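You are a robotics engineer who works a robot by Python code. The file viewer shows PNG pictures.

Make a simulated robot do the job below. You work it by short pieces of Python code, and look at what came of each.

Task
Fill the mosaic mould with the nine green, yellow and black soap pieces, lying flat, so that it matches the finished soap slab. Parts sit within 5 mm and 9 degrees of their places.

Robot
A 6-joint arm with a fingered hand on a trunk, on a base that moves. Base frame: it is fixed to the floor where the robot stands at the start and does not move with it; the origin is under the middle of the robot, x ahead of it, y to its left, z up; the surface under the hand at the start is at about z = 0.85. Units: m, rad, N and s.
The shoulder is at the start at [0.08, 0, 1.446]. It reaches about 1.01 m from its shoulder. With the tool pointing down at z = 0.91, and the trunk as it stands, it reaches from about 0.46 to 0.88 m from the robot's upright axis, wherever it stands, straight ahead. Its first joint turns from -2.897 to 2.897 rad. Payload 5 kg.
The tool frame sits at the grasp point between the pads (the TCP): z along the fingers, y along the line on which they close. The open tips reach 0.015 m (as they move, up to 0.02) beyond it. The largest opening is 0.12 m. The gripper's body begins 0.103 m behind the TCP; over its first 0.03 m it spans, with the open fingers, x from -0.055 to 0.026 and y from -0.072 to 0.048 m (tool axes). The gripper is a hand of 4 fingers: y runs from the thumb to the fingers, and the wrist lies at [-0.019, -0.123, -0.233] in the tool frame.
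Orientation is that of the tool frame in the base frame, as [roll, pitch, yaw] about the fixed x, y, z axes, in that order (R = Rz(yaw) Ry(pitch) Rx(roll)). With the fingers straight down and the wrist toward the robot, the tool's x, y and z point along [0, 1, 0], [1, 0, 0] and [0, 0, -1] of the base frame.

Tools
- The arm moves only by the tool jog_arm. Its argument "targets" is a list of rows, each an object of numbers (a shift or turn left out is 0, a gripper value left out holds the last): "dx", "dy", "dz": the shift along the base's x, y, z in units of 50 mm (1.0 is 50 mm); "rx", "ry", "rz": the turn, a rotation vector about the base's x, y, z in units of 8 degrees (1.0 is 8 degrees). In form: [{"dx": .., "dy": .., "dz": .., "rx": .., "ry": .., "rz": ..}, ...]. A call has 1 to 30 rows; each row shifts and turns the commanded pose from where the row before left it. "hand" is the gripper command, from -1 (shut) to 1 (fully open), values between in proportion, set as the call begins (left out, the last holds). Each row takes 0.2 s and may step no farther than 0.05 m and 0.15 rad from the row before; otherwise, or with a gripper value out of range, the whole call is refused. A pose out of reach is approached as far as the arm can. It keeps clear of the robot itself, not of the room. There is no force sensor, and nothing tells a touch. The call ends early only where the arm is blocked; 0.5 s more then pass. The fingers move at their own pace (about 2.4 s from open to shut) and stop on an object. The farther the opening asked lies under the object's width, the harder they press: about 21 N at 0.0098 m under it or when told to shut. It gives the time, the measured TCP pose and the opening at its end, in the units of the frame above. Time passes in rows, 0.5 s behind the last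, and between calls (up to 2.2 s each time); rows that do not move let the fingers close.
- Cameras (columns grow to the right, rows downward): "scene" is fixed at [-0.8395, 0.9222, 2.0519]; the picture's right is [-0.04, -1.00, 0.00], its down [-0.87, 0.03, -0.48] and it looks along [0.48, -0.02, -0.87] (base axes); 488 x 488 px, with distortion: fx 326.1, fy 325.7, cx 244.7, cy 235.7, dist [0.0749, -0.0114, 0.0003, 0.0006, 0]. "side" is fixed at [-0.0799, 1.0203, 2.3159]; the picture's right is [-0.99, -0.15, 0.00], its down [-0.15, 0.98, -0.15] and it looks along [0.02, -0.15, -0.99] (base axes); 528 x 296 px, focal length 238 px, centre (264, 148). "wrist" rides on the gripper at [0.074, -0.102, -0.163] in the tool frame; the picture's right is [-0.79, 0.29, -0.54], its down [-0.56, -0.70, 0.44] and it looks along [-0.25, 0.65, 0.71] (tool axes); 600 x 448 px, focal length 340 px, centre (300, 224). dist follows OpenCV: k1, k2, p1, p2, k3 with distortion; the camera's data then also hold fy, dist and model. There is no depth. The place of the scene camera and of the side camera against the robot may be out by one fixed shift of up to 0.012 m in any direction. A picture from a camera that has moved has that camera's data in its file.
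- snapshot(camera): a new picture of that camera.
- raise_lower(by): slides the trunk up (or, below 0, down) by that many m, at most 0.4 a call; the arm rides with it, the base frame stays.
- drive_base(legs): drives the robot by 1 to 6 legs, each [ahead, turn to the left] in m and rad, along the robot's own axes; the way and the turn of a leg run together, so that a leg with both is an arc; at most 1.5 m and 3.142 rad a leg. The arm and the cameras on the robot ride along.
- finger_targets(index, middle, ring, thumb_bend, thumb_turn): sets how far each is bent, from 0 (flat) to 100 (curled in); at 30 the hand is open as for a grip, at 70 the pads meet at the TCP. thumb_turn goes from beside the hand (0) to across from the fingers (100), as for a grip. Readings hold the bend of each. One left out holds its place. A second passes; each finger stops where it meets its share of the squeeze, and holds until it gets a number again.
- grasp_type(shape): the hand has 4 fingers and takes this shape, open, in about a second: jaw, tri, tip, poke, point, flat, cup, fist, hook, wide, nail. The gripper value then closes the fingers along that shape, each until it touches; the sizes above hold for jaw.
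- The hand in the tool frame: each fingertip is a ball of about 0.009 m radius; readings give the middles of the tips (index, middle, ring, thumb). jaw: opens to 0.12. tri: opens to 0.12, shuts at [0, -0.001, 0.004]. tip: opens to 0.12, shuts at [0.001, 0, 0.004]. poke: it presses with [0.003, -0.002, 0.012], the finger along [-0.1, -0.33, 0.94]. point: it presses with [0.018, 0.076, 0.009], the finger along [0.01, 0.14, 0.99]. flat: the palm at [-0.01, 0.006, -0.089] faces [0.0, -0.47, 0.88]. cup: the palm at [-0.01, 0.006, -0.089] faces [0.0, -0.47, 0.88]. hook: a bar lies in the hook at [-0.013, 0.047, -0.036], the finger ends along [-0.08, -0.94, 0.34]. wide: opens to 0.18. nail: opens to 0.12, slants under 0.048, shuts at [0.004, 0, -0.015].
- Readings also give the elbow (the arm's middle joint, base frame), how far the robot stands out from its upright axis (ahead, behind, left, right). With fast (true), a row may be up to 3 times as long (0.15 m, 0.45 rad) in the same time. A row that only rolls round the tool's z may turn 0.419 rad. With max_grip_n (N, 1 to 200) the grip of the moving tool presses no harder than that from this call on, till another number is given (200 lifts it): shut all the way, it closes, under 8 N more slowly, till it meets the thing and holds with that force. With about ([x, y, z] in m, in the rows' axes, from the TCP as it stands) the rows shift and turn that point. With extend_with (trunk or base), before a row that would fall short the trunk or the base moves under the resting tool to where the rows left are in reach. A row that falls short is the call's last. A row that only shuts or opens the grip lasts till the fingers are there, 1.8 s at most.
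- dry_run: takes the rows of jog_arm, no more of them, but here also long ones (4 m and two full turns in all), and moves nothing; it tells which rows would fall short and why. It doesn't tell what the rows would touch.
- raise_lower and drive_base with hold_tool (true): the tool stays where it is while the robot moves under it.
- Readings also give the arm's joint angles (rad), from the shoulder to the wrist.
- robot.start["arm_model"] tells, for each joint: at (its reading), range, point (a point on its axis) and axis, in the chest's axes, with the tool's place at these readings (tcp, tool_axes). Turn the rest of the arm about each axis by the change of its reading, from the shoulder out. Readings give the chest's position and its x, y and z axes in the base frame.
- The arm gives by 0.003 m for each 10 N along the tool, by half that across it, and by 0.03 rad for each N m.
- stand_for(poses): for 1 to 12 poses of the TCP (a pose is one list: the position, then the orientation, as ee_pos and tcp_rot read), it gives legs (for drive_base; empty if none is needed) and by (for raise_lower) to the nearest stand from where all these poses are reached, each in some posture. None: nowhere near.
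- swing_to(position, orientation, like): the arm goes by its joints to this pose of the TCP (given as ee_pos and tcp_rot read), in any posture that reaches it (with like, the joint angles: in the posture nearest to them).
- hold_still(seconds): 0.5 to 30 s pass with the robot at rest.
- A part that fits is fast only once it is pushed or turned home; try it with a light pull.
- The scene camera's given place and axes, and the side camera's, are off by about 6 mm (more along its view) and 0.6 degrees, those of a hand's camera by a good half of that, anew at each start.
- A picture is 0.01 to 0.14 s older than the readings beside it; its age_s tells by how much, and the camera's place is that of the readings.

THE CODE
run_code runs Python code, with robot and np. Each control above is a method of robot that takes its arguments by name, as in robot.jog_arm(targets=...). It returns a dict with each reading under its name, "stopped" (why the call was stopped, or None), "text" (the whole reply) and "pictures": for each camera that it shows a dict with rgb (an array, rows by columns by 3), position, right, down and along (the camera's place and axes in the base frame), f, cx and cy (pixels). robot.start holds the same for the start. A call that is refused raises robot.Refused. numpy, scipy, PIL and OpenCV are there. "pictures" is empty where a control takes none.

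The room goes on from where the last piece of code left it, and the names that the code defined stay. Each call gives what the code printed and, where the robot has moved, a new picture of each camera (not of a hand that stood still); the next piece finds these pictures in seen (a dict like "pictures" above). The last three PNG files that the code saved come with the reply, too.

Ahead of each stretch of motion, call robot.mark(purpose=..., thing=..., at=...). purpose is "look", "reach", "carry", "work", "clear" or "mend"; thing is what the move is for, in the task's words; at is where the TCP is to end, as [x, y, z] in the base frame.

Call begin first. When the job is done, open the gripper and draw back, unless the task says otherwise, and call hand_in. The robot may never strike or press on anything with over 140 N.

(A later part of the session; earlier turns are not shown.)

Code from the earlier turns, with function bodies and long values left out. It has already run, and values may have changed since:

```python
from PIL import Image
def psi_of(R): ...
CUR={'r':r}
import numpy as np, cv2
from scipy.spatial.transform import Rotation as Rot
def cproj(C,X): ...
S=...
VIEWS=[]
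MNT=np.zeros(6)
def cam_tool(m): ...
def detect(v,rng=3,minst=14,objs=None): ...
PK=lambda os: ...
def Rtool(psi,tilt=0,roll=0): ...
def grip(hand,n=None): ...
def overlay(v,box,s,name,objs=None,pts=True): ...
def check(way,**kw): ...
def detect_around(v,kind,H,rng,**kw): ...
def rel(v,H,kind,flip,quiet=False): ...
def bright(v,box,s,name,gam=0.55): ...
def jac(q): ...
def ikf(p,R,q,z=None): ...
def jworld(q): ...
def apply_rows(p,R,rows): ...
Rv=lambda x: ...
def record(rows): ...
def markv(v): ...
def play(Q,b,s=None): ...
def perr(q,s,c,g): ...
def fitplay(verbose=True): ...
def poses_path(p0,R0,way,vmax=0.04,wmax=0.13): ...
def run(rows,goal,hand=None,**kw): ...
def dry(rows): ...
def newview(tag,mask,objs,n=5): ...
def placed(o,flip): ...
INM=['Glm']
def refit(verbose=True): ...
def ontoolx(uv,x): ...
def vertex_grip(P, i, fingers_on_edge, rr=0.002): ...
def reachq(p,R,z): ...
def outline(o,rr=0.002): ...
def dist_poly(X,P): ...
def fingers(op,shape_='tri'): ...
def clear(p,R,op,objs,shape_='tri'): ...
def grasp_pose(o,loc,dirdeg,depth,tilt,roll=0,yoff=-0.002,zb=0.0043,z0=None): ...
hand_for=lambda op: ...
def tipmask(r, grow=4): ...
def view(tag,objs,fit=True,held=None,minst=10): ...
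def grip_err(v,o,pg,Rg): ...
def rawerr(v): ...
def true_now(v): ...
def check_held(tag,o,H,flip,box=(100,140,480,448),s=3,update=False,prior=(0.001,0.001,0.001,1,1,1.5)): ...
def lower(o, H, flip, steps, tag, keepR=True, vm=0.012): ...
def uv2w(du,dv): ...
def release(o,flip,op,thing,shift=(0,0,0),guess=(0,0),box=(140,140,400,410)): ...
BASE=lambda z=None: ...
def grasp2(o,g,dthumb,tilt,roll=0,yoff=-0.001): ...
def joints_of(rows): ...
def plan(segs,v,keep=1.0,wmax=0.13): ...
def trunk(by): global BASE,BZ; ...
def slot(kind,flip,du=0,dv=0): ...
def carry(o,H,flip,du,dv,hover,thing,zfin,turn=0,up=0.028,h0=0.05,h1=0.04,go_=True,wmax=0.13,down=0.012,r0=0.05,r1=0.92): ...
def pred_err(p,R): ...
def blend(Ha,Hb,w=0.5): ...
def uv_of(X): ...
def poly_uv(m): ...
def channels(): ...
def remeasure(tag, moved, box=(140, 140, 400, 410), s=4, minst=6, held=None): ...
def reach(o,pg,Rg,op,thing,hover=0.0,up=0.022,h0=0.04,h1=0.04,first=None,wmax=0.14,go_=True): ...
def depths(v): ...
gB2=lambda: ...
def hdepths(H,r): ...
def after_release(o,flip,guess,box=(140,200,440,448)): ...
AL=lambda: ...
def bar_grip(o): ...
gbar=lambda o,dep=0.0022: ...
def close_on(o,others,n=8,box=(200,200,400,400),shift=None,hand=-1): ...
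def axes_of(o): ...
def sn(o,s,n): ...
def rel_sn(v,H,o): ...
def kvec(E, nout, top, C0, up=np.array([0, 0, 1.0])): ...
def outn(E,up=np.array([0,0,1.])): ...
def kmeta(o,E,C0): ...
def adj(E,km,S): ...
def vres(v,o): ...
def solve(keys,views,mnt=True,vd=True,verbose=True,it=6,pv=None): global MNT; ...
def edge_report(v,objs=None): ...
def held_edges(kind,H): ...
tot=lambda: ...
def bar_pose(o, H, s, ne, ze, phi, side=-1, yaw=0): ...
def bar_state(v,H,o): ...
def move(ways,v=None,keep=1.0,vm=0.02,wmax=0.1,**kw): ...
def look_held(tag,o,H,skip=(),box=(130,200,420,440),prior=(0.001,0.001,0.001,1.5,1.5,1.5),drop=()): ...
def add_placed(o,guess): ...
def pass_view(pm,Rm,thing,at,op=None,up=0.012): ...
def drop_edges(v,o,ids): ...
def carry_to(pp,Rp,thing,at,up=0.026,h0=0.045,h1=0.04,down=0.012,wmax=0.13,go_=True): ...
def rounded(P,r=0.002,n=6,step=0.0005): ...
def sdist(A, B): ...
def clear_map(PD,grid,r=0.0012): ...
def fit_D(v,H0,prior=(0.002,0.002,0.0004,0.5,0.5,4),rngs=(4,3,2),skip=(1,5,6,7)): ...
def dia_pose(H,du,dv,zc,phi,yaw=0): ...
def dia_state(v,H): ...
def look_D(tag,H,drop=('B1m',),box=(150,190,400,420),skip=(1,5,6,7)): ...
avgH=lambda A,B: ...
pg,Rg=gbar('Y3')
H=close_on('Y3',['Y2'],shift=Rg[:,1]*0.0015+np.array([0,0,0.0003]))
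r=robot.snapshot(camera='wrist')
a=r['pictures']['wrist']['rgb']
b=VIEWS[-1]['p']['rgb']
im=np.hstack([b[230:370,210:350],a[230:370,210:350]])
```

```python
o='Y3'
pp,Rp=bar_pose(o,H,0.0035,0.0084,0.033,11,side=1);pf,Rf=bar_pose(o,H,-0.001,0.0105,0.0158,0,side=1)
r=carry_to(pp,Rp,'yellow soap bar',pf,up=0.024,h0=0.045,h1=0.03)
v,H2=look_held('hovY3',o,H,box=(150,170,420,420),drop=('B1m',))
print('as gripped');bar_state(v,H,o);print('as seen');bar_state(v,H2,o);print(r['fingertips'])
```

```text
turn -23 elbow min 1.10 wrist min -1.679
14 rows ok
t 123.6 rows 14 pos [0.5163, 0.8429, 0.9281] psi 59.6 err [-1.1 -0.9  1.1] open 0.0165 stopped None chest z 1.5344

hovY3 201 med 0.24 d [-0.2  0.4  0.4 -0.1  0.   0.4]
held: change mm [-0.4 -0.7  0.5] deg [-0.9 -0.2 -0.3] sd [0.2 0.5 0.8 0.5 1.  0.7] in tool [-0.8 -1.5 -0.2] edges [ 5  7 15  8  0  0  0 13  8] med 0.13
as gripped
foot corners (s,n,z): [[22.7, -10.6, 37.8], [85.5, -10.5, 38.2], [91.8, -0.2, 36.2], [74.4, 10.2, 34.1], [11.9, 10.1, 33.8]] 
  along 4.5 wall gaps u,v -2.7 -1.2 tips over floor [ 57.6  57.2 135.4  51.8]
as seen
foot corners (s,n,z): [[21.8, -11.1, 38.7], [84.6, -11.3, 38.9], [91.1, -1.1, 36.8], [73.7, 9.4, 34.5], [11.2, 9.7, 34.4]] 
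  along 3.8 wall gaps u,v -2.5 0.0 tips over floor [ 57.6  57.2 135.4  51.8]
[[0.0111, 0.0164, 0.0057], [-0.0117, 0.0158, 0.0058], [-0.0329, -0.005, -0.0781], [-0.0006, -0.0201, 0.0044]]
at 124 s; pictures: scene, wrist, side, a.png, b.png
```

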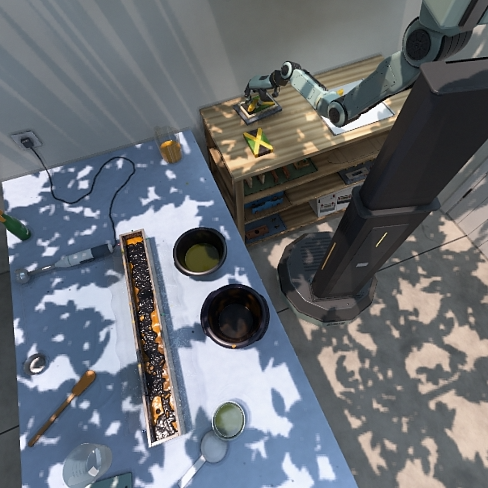

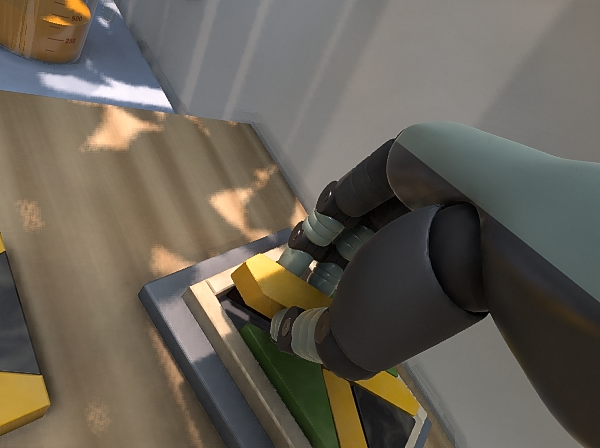

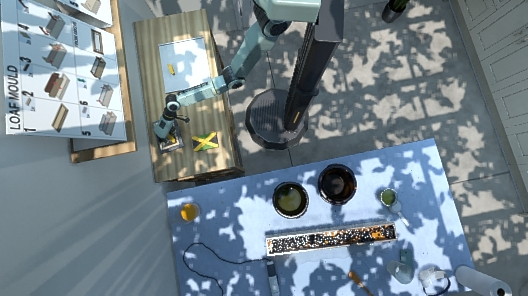

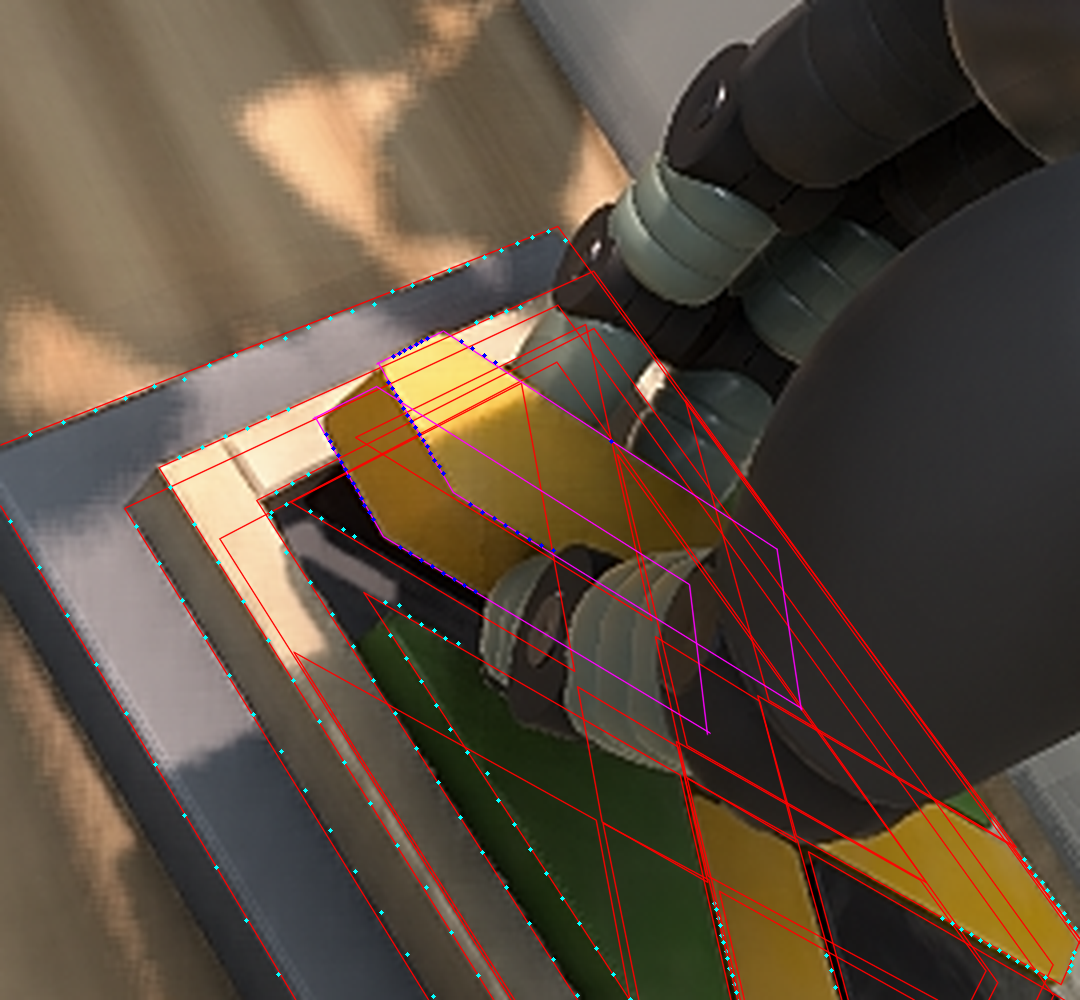

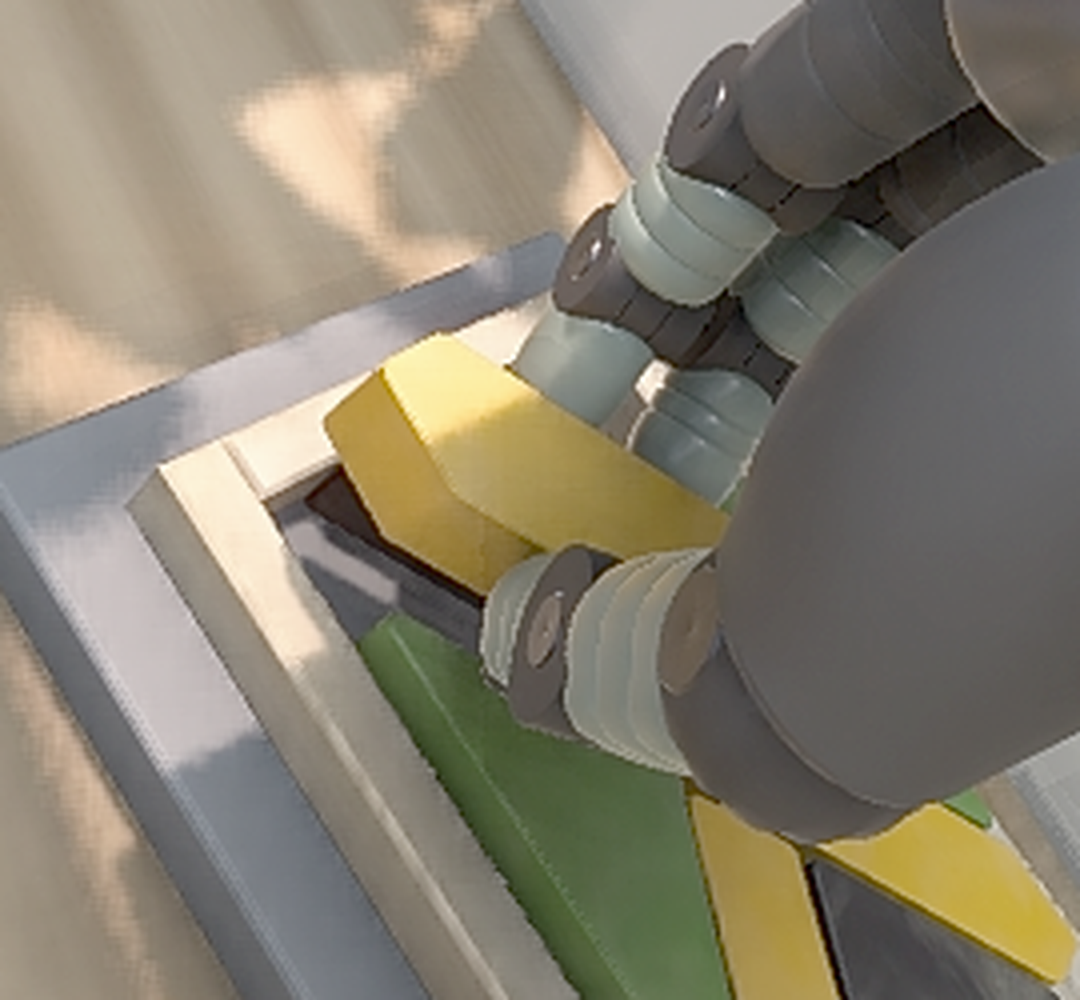

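```python
H=H2
r=move([bar_pose(o,H,0.0035,0.0086,0.0275,11,side=1),bar_pose(o,H,0.0035,0.0086,0.0215,11,side=1),bar_pose(o,H,0.0012,0.0104,0.0210,9,side=1),bar_pose(o,H,0.0002,0.0109,0.0180,0,side=1)],vm=0.012)
v,H2=look_held('lvY3',o,H,box=(150,170,420,420),drop=('B1m','Dm','Y1m'),skip=(8,));v['touch']=True
print('as gripped');bar_state(v,H,o);print('as seen');bar_state(v,H2,o);print(r['fingertips'])
```

```text
t 125.1 rows 6 pos [0.5227, 0.8462, 0.9083] psi 59.8 err [ 2.   2.1 -1.3] open 0.0162 stopped None chest z 1.5321

lvY3 181 med 0.21 d [ 0.2 -0.1  0.3 -0.3  0.1  0.4]
held: change mm [ 0.3 -0.1  0.3] deg [ 1.1 -0.2  0.2] sd [0.3 0.5 0.8 0.6 1.2 0.9] in tool [-0.7 -1.3 -0.5] edges [ 5  7 15  7  0  0  0 13] med 0.11
as gripped
foot corners (s,n,z): [[16.4, -12.5, 17.7], [79.2, -12.6, 17.2], [85.6, -2.2, 17.1], [68.1, 8.5, 17.2], [5.6, 8.6, 17.8]] 
  along -1.7 wall gaps u,v 1.6 3.8 tips over floor [ 35.   35.7 119.2  38.2]
as seen
foot corners (s,n,z): [[16.9, -12.5, 17.5], [79.7, -12.4, 17.8], [86.1, -1.9, 18.0], [68.6, 8.7, 18.0], [6.1, 8.6, 17.7]] 
  along -1.2 wall gaps u,v 1.3 3.3 tips over floor [ 35.   35.7 119.2  38.2]
[[0.0111, 0.0164, 0.0057], [-0.0116, 0.0171, 0.0051], [-0.0329, -0.005, -0.0781], [0.0003, -0.0185, 0.003]]
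at 125 s; pictures: scene, wrist, side, a.png, b.png
```

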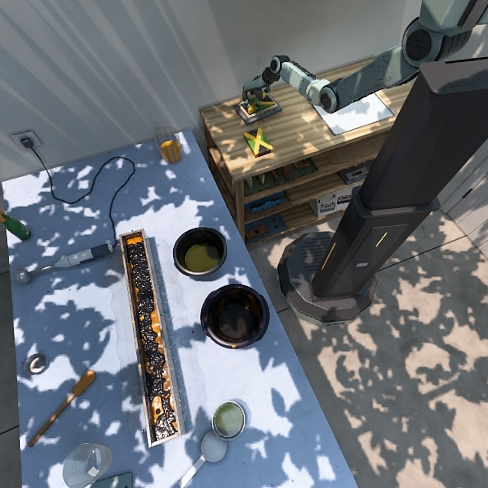

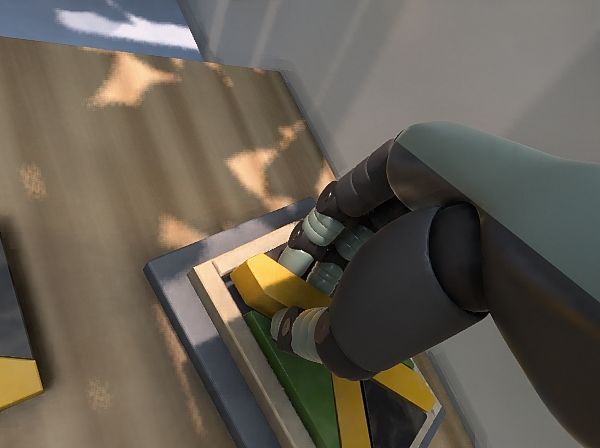

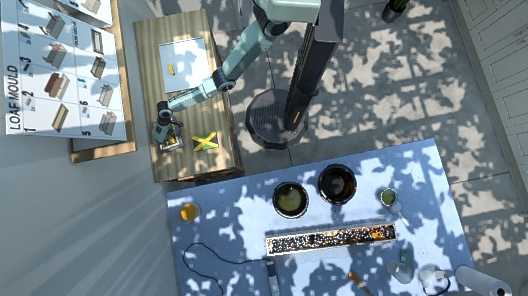

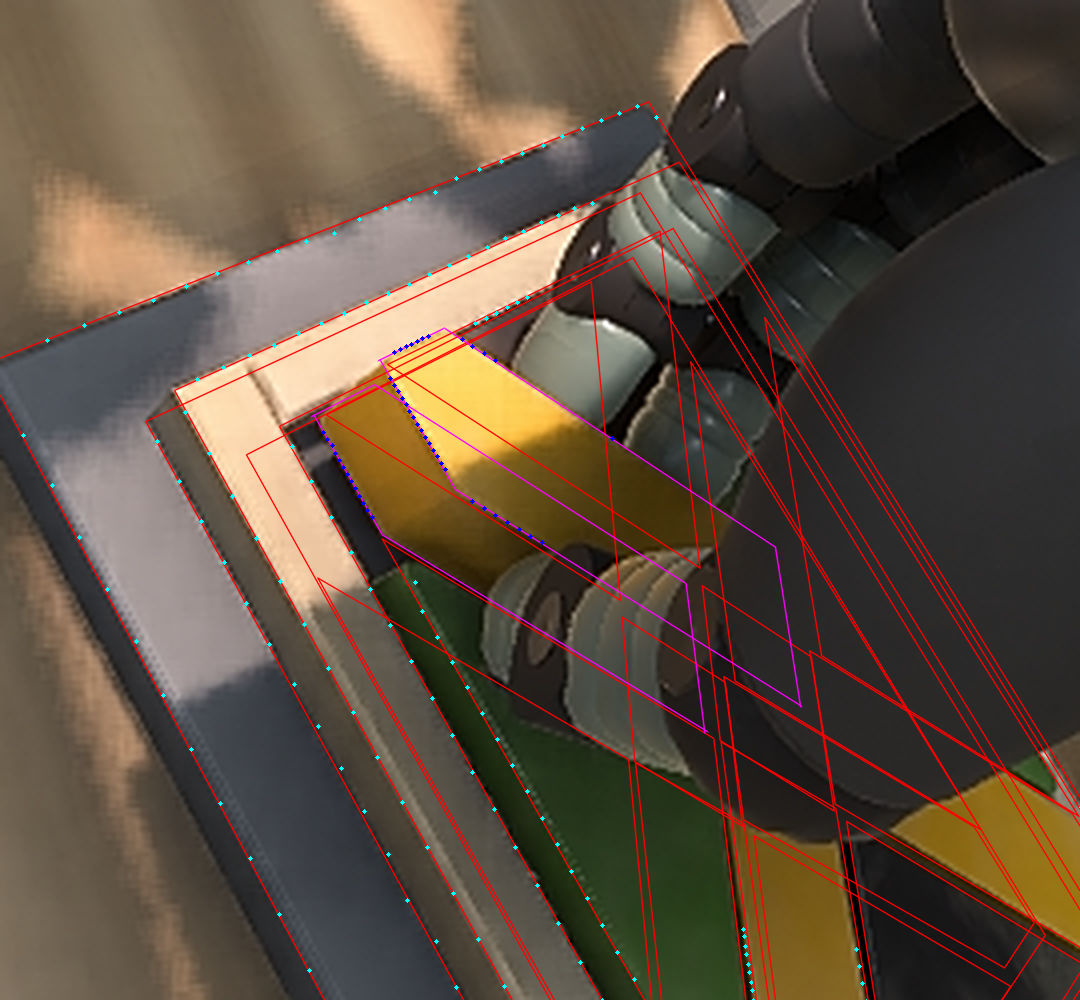

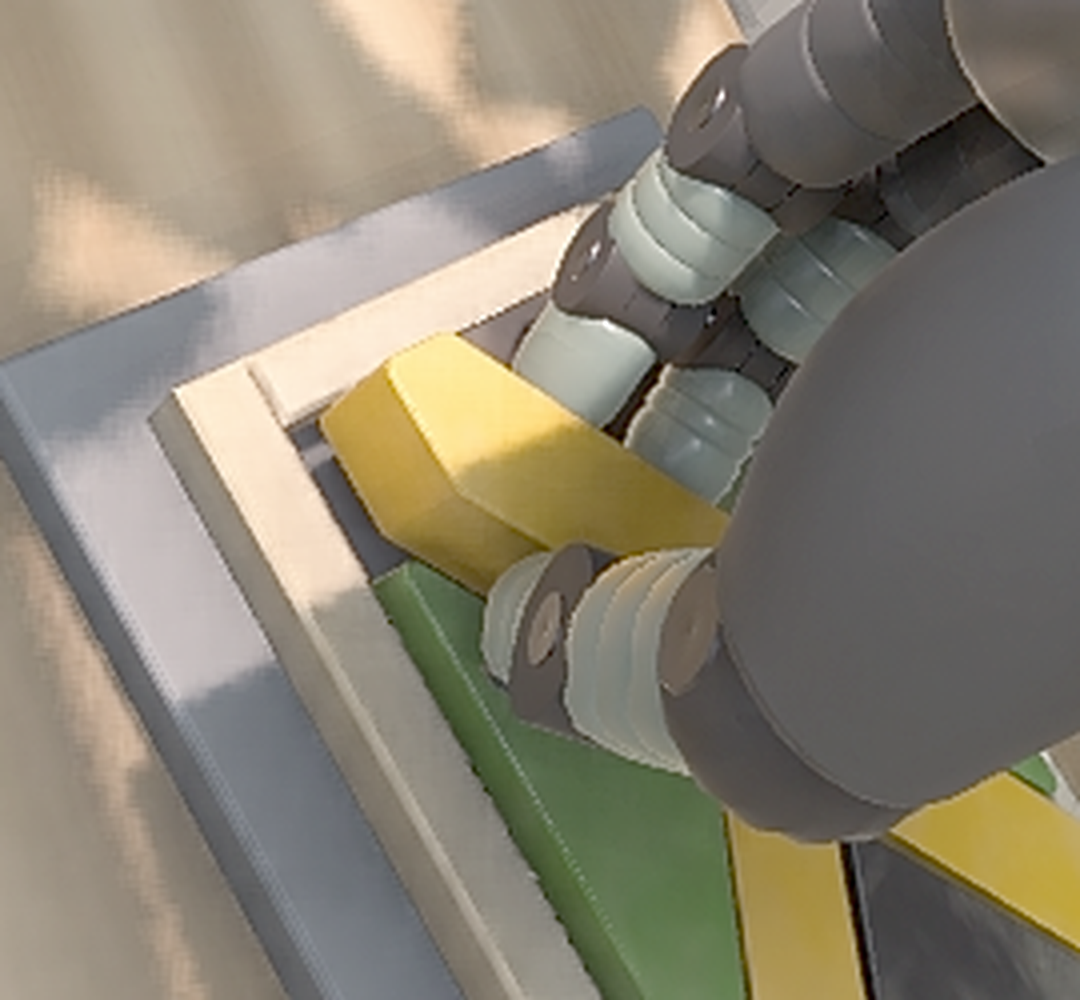

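```python
H=avgH(H,H2)
r=move([bar_pose(o,H,-0.0014,0.0099,0.0163,0,side=1)],vm=0.012)
v,H2=look_held('dnY3',o,H,box=(150,170,420,420),drop=('B1m','Dm','Y1m'),skip=(8,));v['touch']=True
print('as gripped');bar_state(v,H,o);print('as seen');bar_state(v,H2,o);print(r['fingertips'])
```

```text
t 125.6 rows 1 pos [0.5246, 0.8437, 0.9088] psi 59.7 err [ 2.  -0.4  1.1] open 0.0162 stopped None chest z 1.5321

dnY3 181 med 0.18 d [-1.1 -0.1 -0.6  0.   0.5  0.2]
held: change mm [0.3 0.1 0.2] deg [ 0.5 -0.2  0.1] sd [0.3 0.5 0.8 0.6 1.2 0.9] in tool [-0.5 -1.3 -0.5] edges [ 5  7 15  7  0  0  0 13] med 0.09
as gripped
foot corners (s,n,z): [[16.1, -11.1, 16.4], [78.9, -11.1, 16.4], [85.3, -0.7, 16.4], [67.8, 10.0, 16.5], [5.3, 10.0, 16.6]] 
  along -2.0 wall gaps u,v 2.7 2.7 tips over floor [ 33.9  34.5 118.   37.1]
as seen
foot corners (s,n,z): [[16.5, -11.1, 16.3], [79.3, -11.0, 16.7], [85.7, -0.6, 16.8], [68.3, 10.1, 16.8], [5.8, 10.0, 16.5]] 
  along -1.6 wall gaps u,v 2.3 2.4 tips over floor [ 33.9  34.5 118.   37.1]
[[0.0111, 0.0164, 0.0057], [-0.0116, 0.0171, 0.0051], [-0.0329, -0.005, -0.0781], [0.0003, -0.0185, 0.003]]
at 126 s; pictures: scene, wrist, side, a.png, b.png
```

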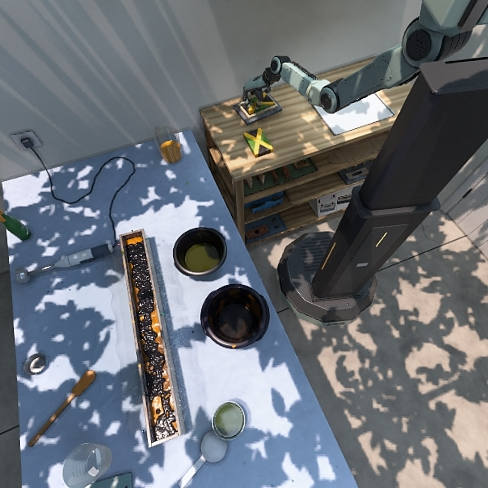

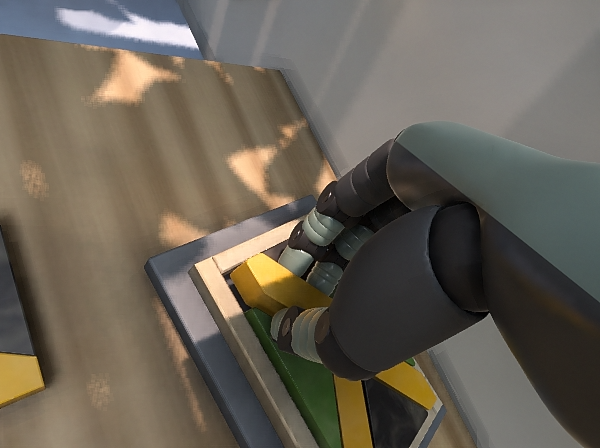

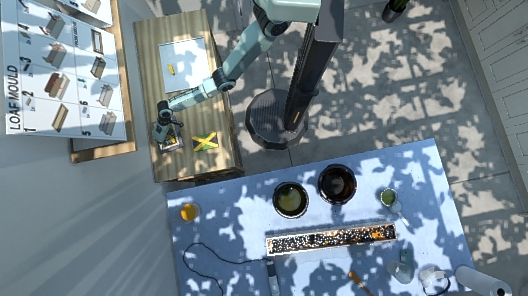

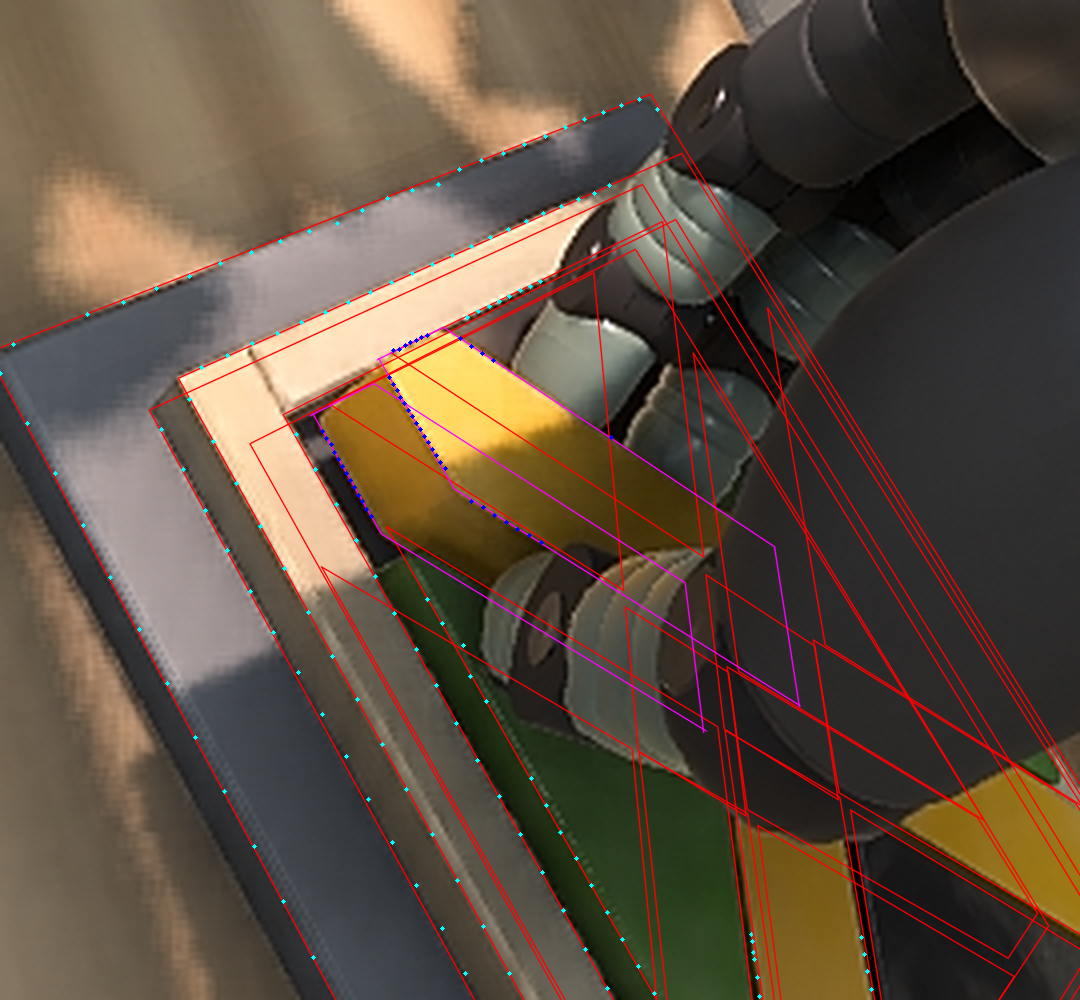

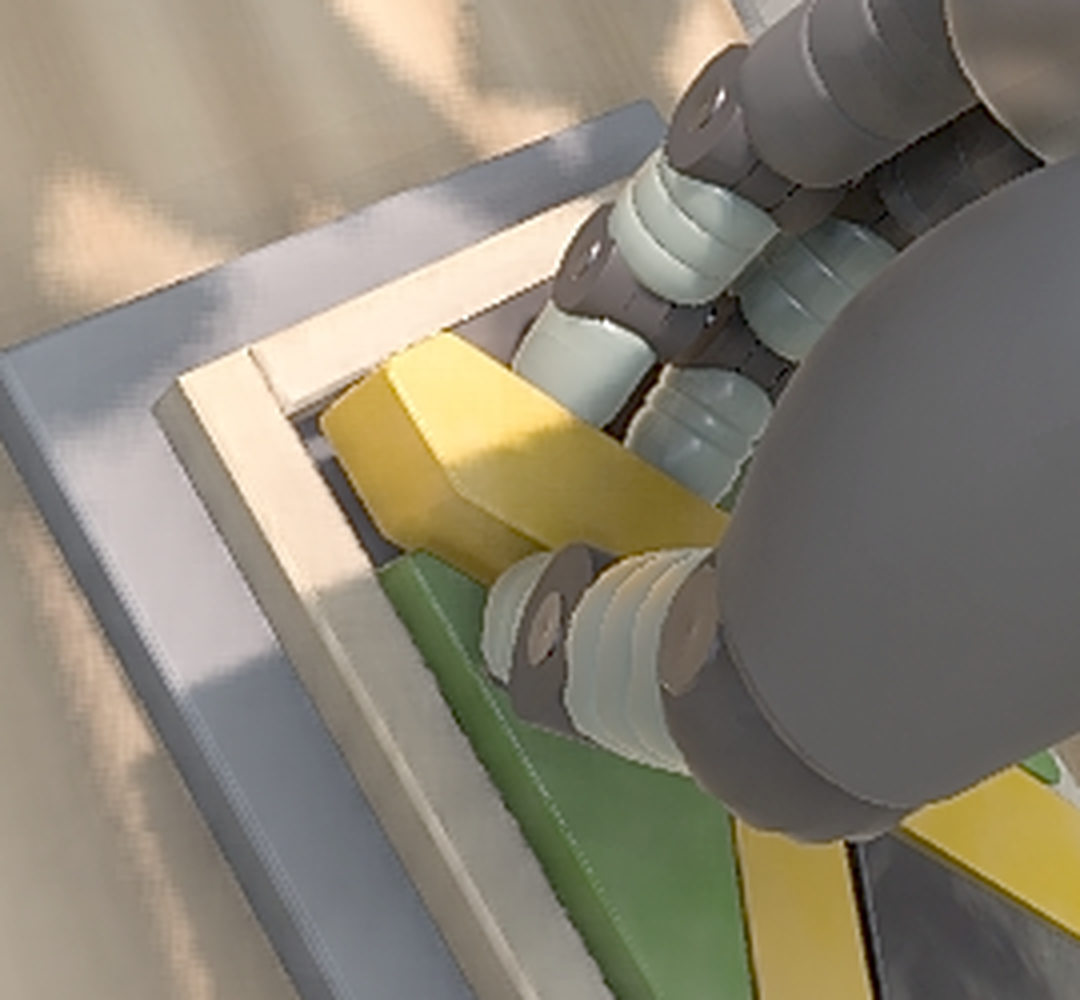

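```python
robot.mark(purpose='clear',thing='yellow soap bar',at=[0.5246,0.8437,0.9088])
r=grip(hand_for(0.030))
add_placed('Y3',sn('Y3',-0.0015,-0.0005))
v=view('relY3',['mould','Grm','Y3m'],fit=True);v['touch']=True
overlay(v,(150,190,450,448),4,'a.png',objs=['mould']+INM,pts=False);bright(v,(150,190,450,448),4,'b.png')
```

```text
t 127.1 pos [0.5246, 0.8437, 0.9091] open 0.0299 bend [60.0, 60.0, 95.0, 60.0, 100.0] tips [[0.0107, 0.0245, 0.0055], [-0.0115, 0.0241, 0.0042], [-0.033, -0.0083, -0.0664], [0.0006, -0.0253, 0.0042]] stopped None

relY3 200 med 0.21 d [-1.1 -0.  -0.6  0.   0.1 -0.1]
at 127 s; pictures: scene, wrist, side, a.png, b.png
```

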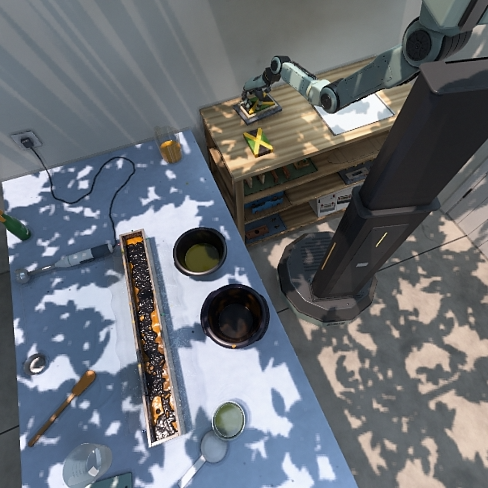

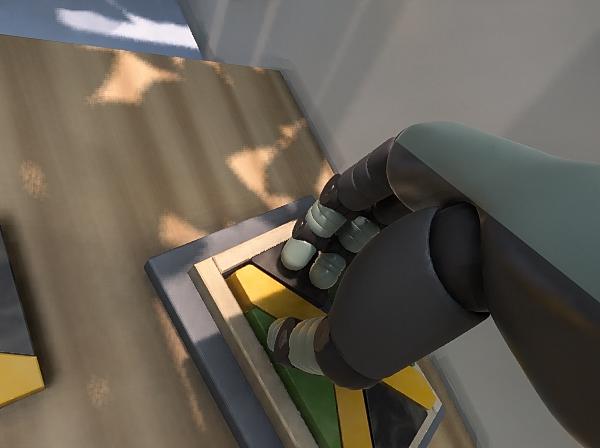

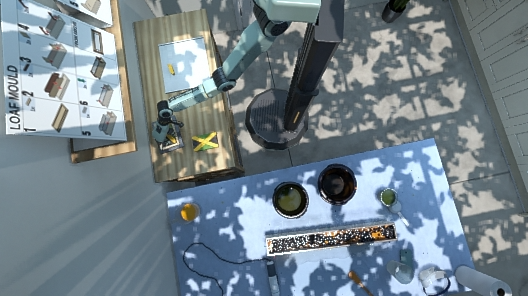

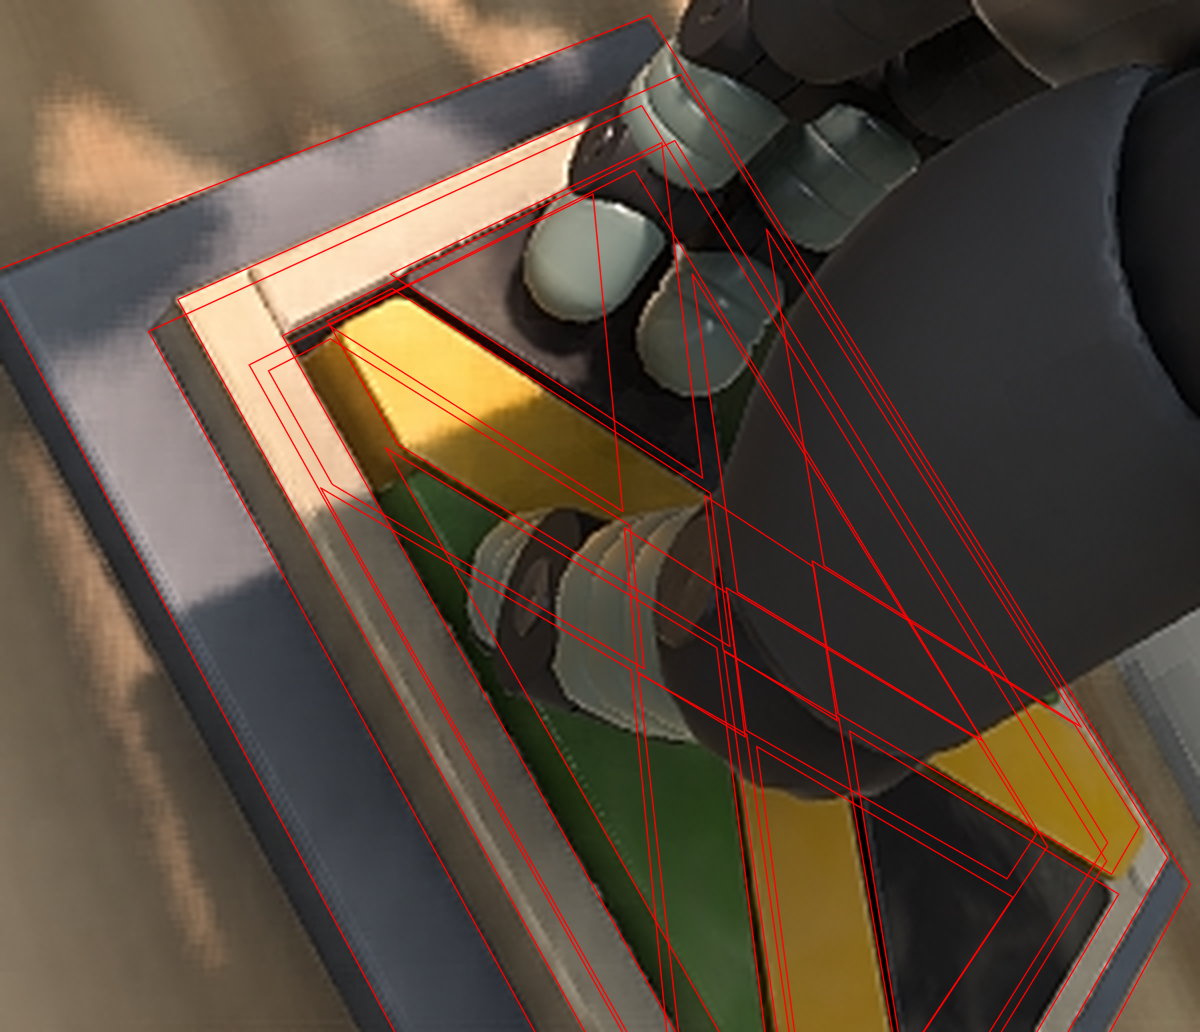

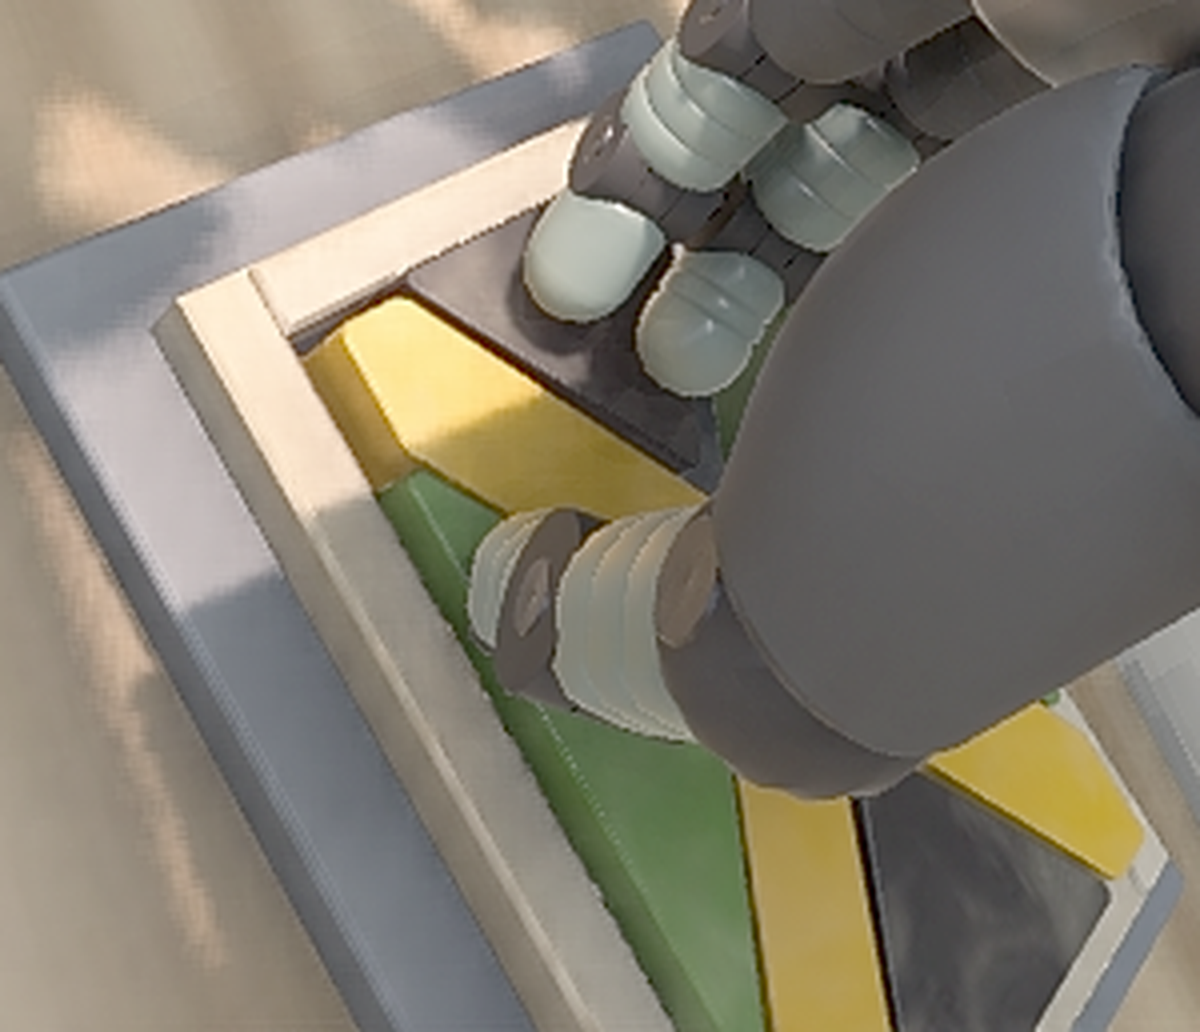

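```python
pg,Rg=gbar('Y2');print(pg,psi_of(Rg))
C=cam_tool(MNT)
pts=np.array([np.r_[np.array([S['mx'],S['my']])+uv2w(u,w),S['zfl']+S['T']] for u,w in [(0,0),(0,0.013),(-0.075,0.046),(-0.075,-0.046),(0.075,-0.046),(0.075,0.046)]])
for pm,ps in [((0.55,0.74,0.95),54),((0.555,0.72,0.955),52),((0.56,0.70,0.955),50),((0.565,0.68,0.96),50)]:
    R=Rtool(ps);print(pm,ps,np.round(cproj(C,(pts-np.array(pm))@R)).astype(int).tolist())
```

```text
[0.6285 0.3985 0.883 ] 30.719183220366816
(0.55, 0.74, 0.95) 54 [[252, 219], [263, 214], [240, 134], [149, 160], [268, 330], [337, 268]]
(0.555, 0.72, 0.955) 52 [[236, 200], [247, 194], [223, 118], [131, 143], [253, 305], [321, 246]]
(0.56, 0.7, 0.955) 50 [[222, 178], [233, 173], [207, 98], [114, 121], [240, 280], [308, 224]]
(0.565, 0.68, 0.96) 50 [[209, 161], [220, 157], [196, 84], [103, 104], [225, 257], [295, 208]]
at 127 s; pictures: none, as the robot has not moved
```

```python
r=pass_view((0.552,0.735,0.952),Rtool(54),'yellow soap bar',pg,op=0.033,up=0.014)
S0=dict(S)
v=remeasure('passY3',['Y3m','Dm','B2m'],box=(120,100,360,350),s=4)
bright(v,(120,100,360,350),4,'b.png');edge_report(v)
```

```text
5 rows ok
t 128.6 rows 5 pos [0.5524, 0.7348, 0.9527] psi 53.9 err [ 0.4 -0.2  0.7] open 0.0326 stopped None chest z 1.5321
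Y3mx=523.4(0.3) Y3my=841.5(0.2) Y3mt=117.6(0.4) Dmx=563.0(0.3) Dmy=819.0(0.4) Dmt=118.2(1.5) B2mx=534.4(0.3) B2my=869.3(0.3) B2mt=118.9(0.6)
passY3 625 med 0.23 d [-0.1 -1.   0.  -0.1  0.3  0.4]
Glm off (u,v) mm [0.9 0.5] yaw 0.7
B1m off (u,v) mm [1.1 0.2] yaw 0.0
Grm off (u,v) mm [-1.  -0.6] yaw 0.1
B2m off (u,v) mm [-0.4 -0.2] yaw 0.6
Y4m off (u,v) mm [-0.4  0.5] yaw 1.0
Y1m off (u,v) mm [-1.7 -0.2] yaw 0.8
Dm off (u,v) mm [0.5 1.2] yaw -0.1
Y3m off (u,v) mm [2.2 1.6] yaw -0.7
+u+v black,green side at s=22/65: [[-11.8, 11.3], [-11.8, 11.8]] width [23.  23.6] bar 21.1
+u-v black,green side at s=22/65: [[-12.1, 12.4], [-12.1, 12.3]] width [24.5 24.4] bar 21.1
-u+v black,green side at s=22/65: [[-11.4, 12.2], [-11.9, 11.7]] width [23.6 23.5] bar 21.1
-u-v black,green side at s=22/65: [[-11.7, 11.4], [-11.2, 11.5]] width [23.1 22.7] bar 21.1
passY3 mould {0: (3, 0.8), 1: (4, -0.3), 2: (3, -0.0), 3: (25, 0.1), 4: (12, 0.2), 5: (16, -0.2), 6: (25, -0.2), 7: (25, -0.1), 9: (4, -0.0), 15: (25, -0.0), 16: (8, -0.0), 17: (4, -1.3), 18: (25, -0.2), 19: (25, -0.2)}
passY3 Glm {0: (12, 0.0), 1: (17, 0.3), 2: (19, 0.1), 5: (13, 0.1)}
passY3 B1m {0: (10, 1.7), 1: (15, -0.1)}
passY3 Grm {0: (25, 1.3), 1: (24, -0.0), 2: (17, 1.5)}
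passY3 B2m {0: (19, 0.9), 1: (22, 0.4), 2: (25, 0.8)}
passY3 Y4m {0: (25, 0.7), 1: (9, 1.3), 2: (4, 0.9), 3: (25, -0.4), 4: (9, 1.4)}
passY3 Y1m {0: (7, -0.6), 3: (13, 0.5), 4: (6, -1.6)}
passY3 Dm {0: (8, 0.2), 1: (9, 0.1), 2: (8, 0.2), 3: (9, 0.2)}
passY3 Y3m {0: (25, 0.1), 1: (5, -0.0), 2: (8, -0.0), 3: (25, 0.1), 4: (8, -0.1)}
at 129 s; pictures: scene, wrist, side, a.png, b.png
```

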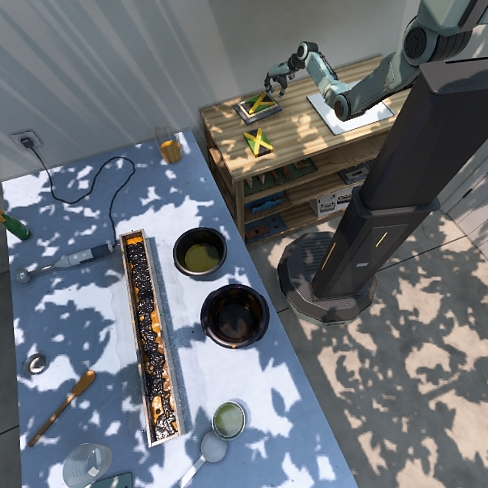

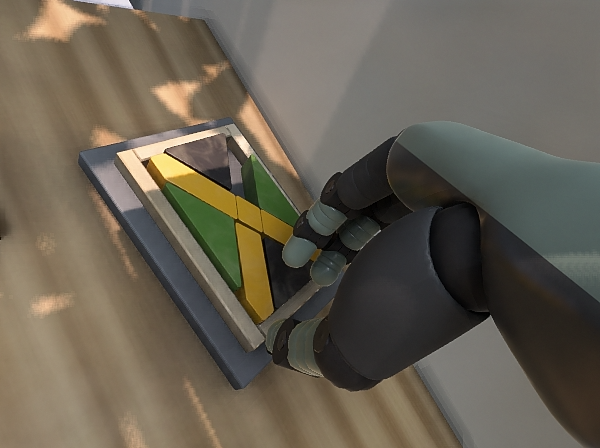

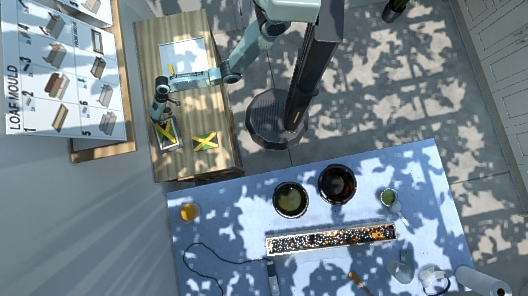

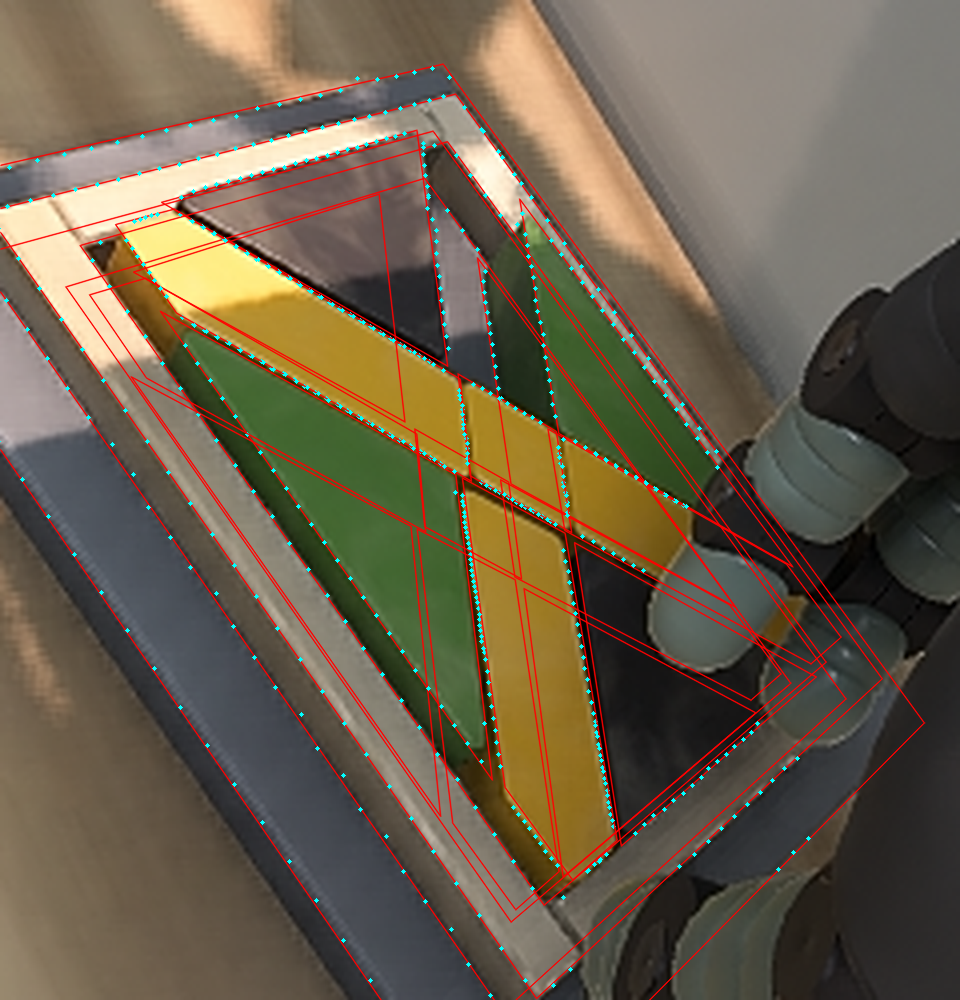

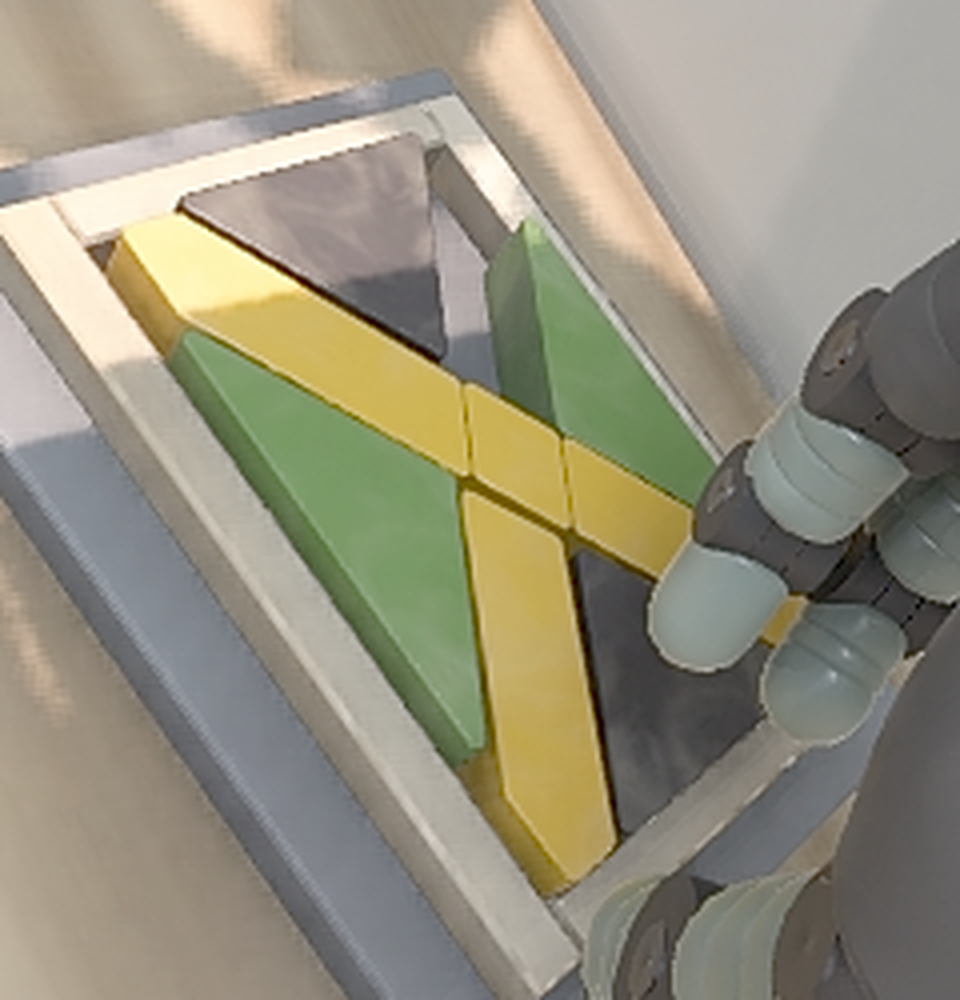

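```python
for k in 'xyt': S['B2m'+k]=S0['B2m'+k]
drop_edges(v,'B2m',[1]);edge_report(v,['B2m'])
v['obs'].pop('Y1m',None);drop_edges(v,'Grm',[0,2]);drop_edges(v,'B1m',[0]);drop_edges(v,'Y4m',[0,1,4]);solve(PK(['Y3m','Dm']),[v],mnt=False);edge_report(v,['B2m','Glm','Y4m']);placed('Y3m',1);placed('Dm',1)
def reach_on(pg,Rg,op,thing):
    v=VIEWS[-1];p0,R0_,_=true_now(v);B=pg+[0,0,0.025];way=[];rv=Rot.from_matrix(Rg@R0_.T).as_rotvec()
    c1=p0+np.r_[(B-p0)[:2]*0.4,0.0];c2=B+[0,0,0.04]
    for t in np.linspace(0,1,31)[1:]:
        f=min(t/0.92,1);way.append(((1-t)**3*p0+3*(1-t)**2*t*c1+3*(1-t)*t*t*c2+t**3*B,Rv(rv*f)@R0_))
    rows,goal=plan([(way,0.04),([(pg,Rg)],0.02)],v,keep=0,wmax=0.14)
    if dry(rows):
        robot.mark(purpose='reach',thing=thing,at=pg.tolist());return run(rows,goal)
r=reach_on(pg,Rg,0.033,'yellow soap bar')
v=view('atY2',['Y2'],fit=False)
for rng in (8,5,3,2):
    detect(v,rng,minst=7);solve([],[v],mnt=False,verbose=rng==2)
edge_report(v);grip_err(v,'Y2',pg,Rg);depths(v);overlay(v,(200,200,400,400),5,'a.png')
```

```text
passY3 B2m {0: (19, 0.1), 2: (25, 2.2)}
Y3mx=523.4(0.3) Y3my=841.7(0.2) Y3mt=117.6(0.4) Dmx=563.0(0.3) Dmy=819.2(0.4) Dmt=118.2(1.5)
passY3 482 med 0.16 d [-0.2 -0.9  0.2 -0.2  0.  -0.1]
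passY3 B2m {0: (19, 0.1), 2: (25, 2.0)}
passY3 Glm {0: (12, -0.1), 1: (17, 0.3), 2: (19, 0.1), 5: (13, 0.0)}
passY3 Y4m {2: (4, 0.7), 3: (25, -0.4)}
Y3m off (u,v) mm [2.  1.6] yaw -0.7
Dm off (u,v) mm [0.4 1.2] yaw -0.1
13 rows ok
t 131.6 rows 13 pos [0.6292, 0.3972, 0.8825] psi 30.8 err [ 0.7 -1.3 -0.5] open 0.0326 stopped None chest z 1.5321

atY2 64 med 0.11 d [-0.3 -0.1 -0.1  0.   0.1 -0.1]
atY2 Y2 {0: (9, 0.0), 1: (10, -0.1), 2: (7, 0.1), 3: (18, 0.1), 7: (6, -0.1), 8: (14, -0.1)}
tool off the planned pose (tool axes) mm [-2.2 -0.5  0.6] deg [ 0.1  0.2 -0.1]
tip middles under the top [  5.4   3.9 -66.5   3.7]
at 132 s; pictures: scene, wrist, side, a.png
```

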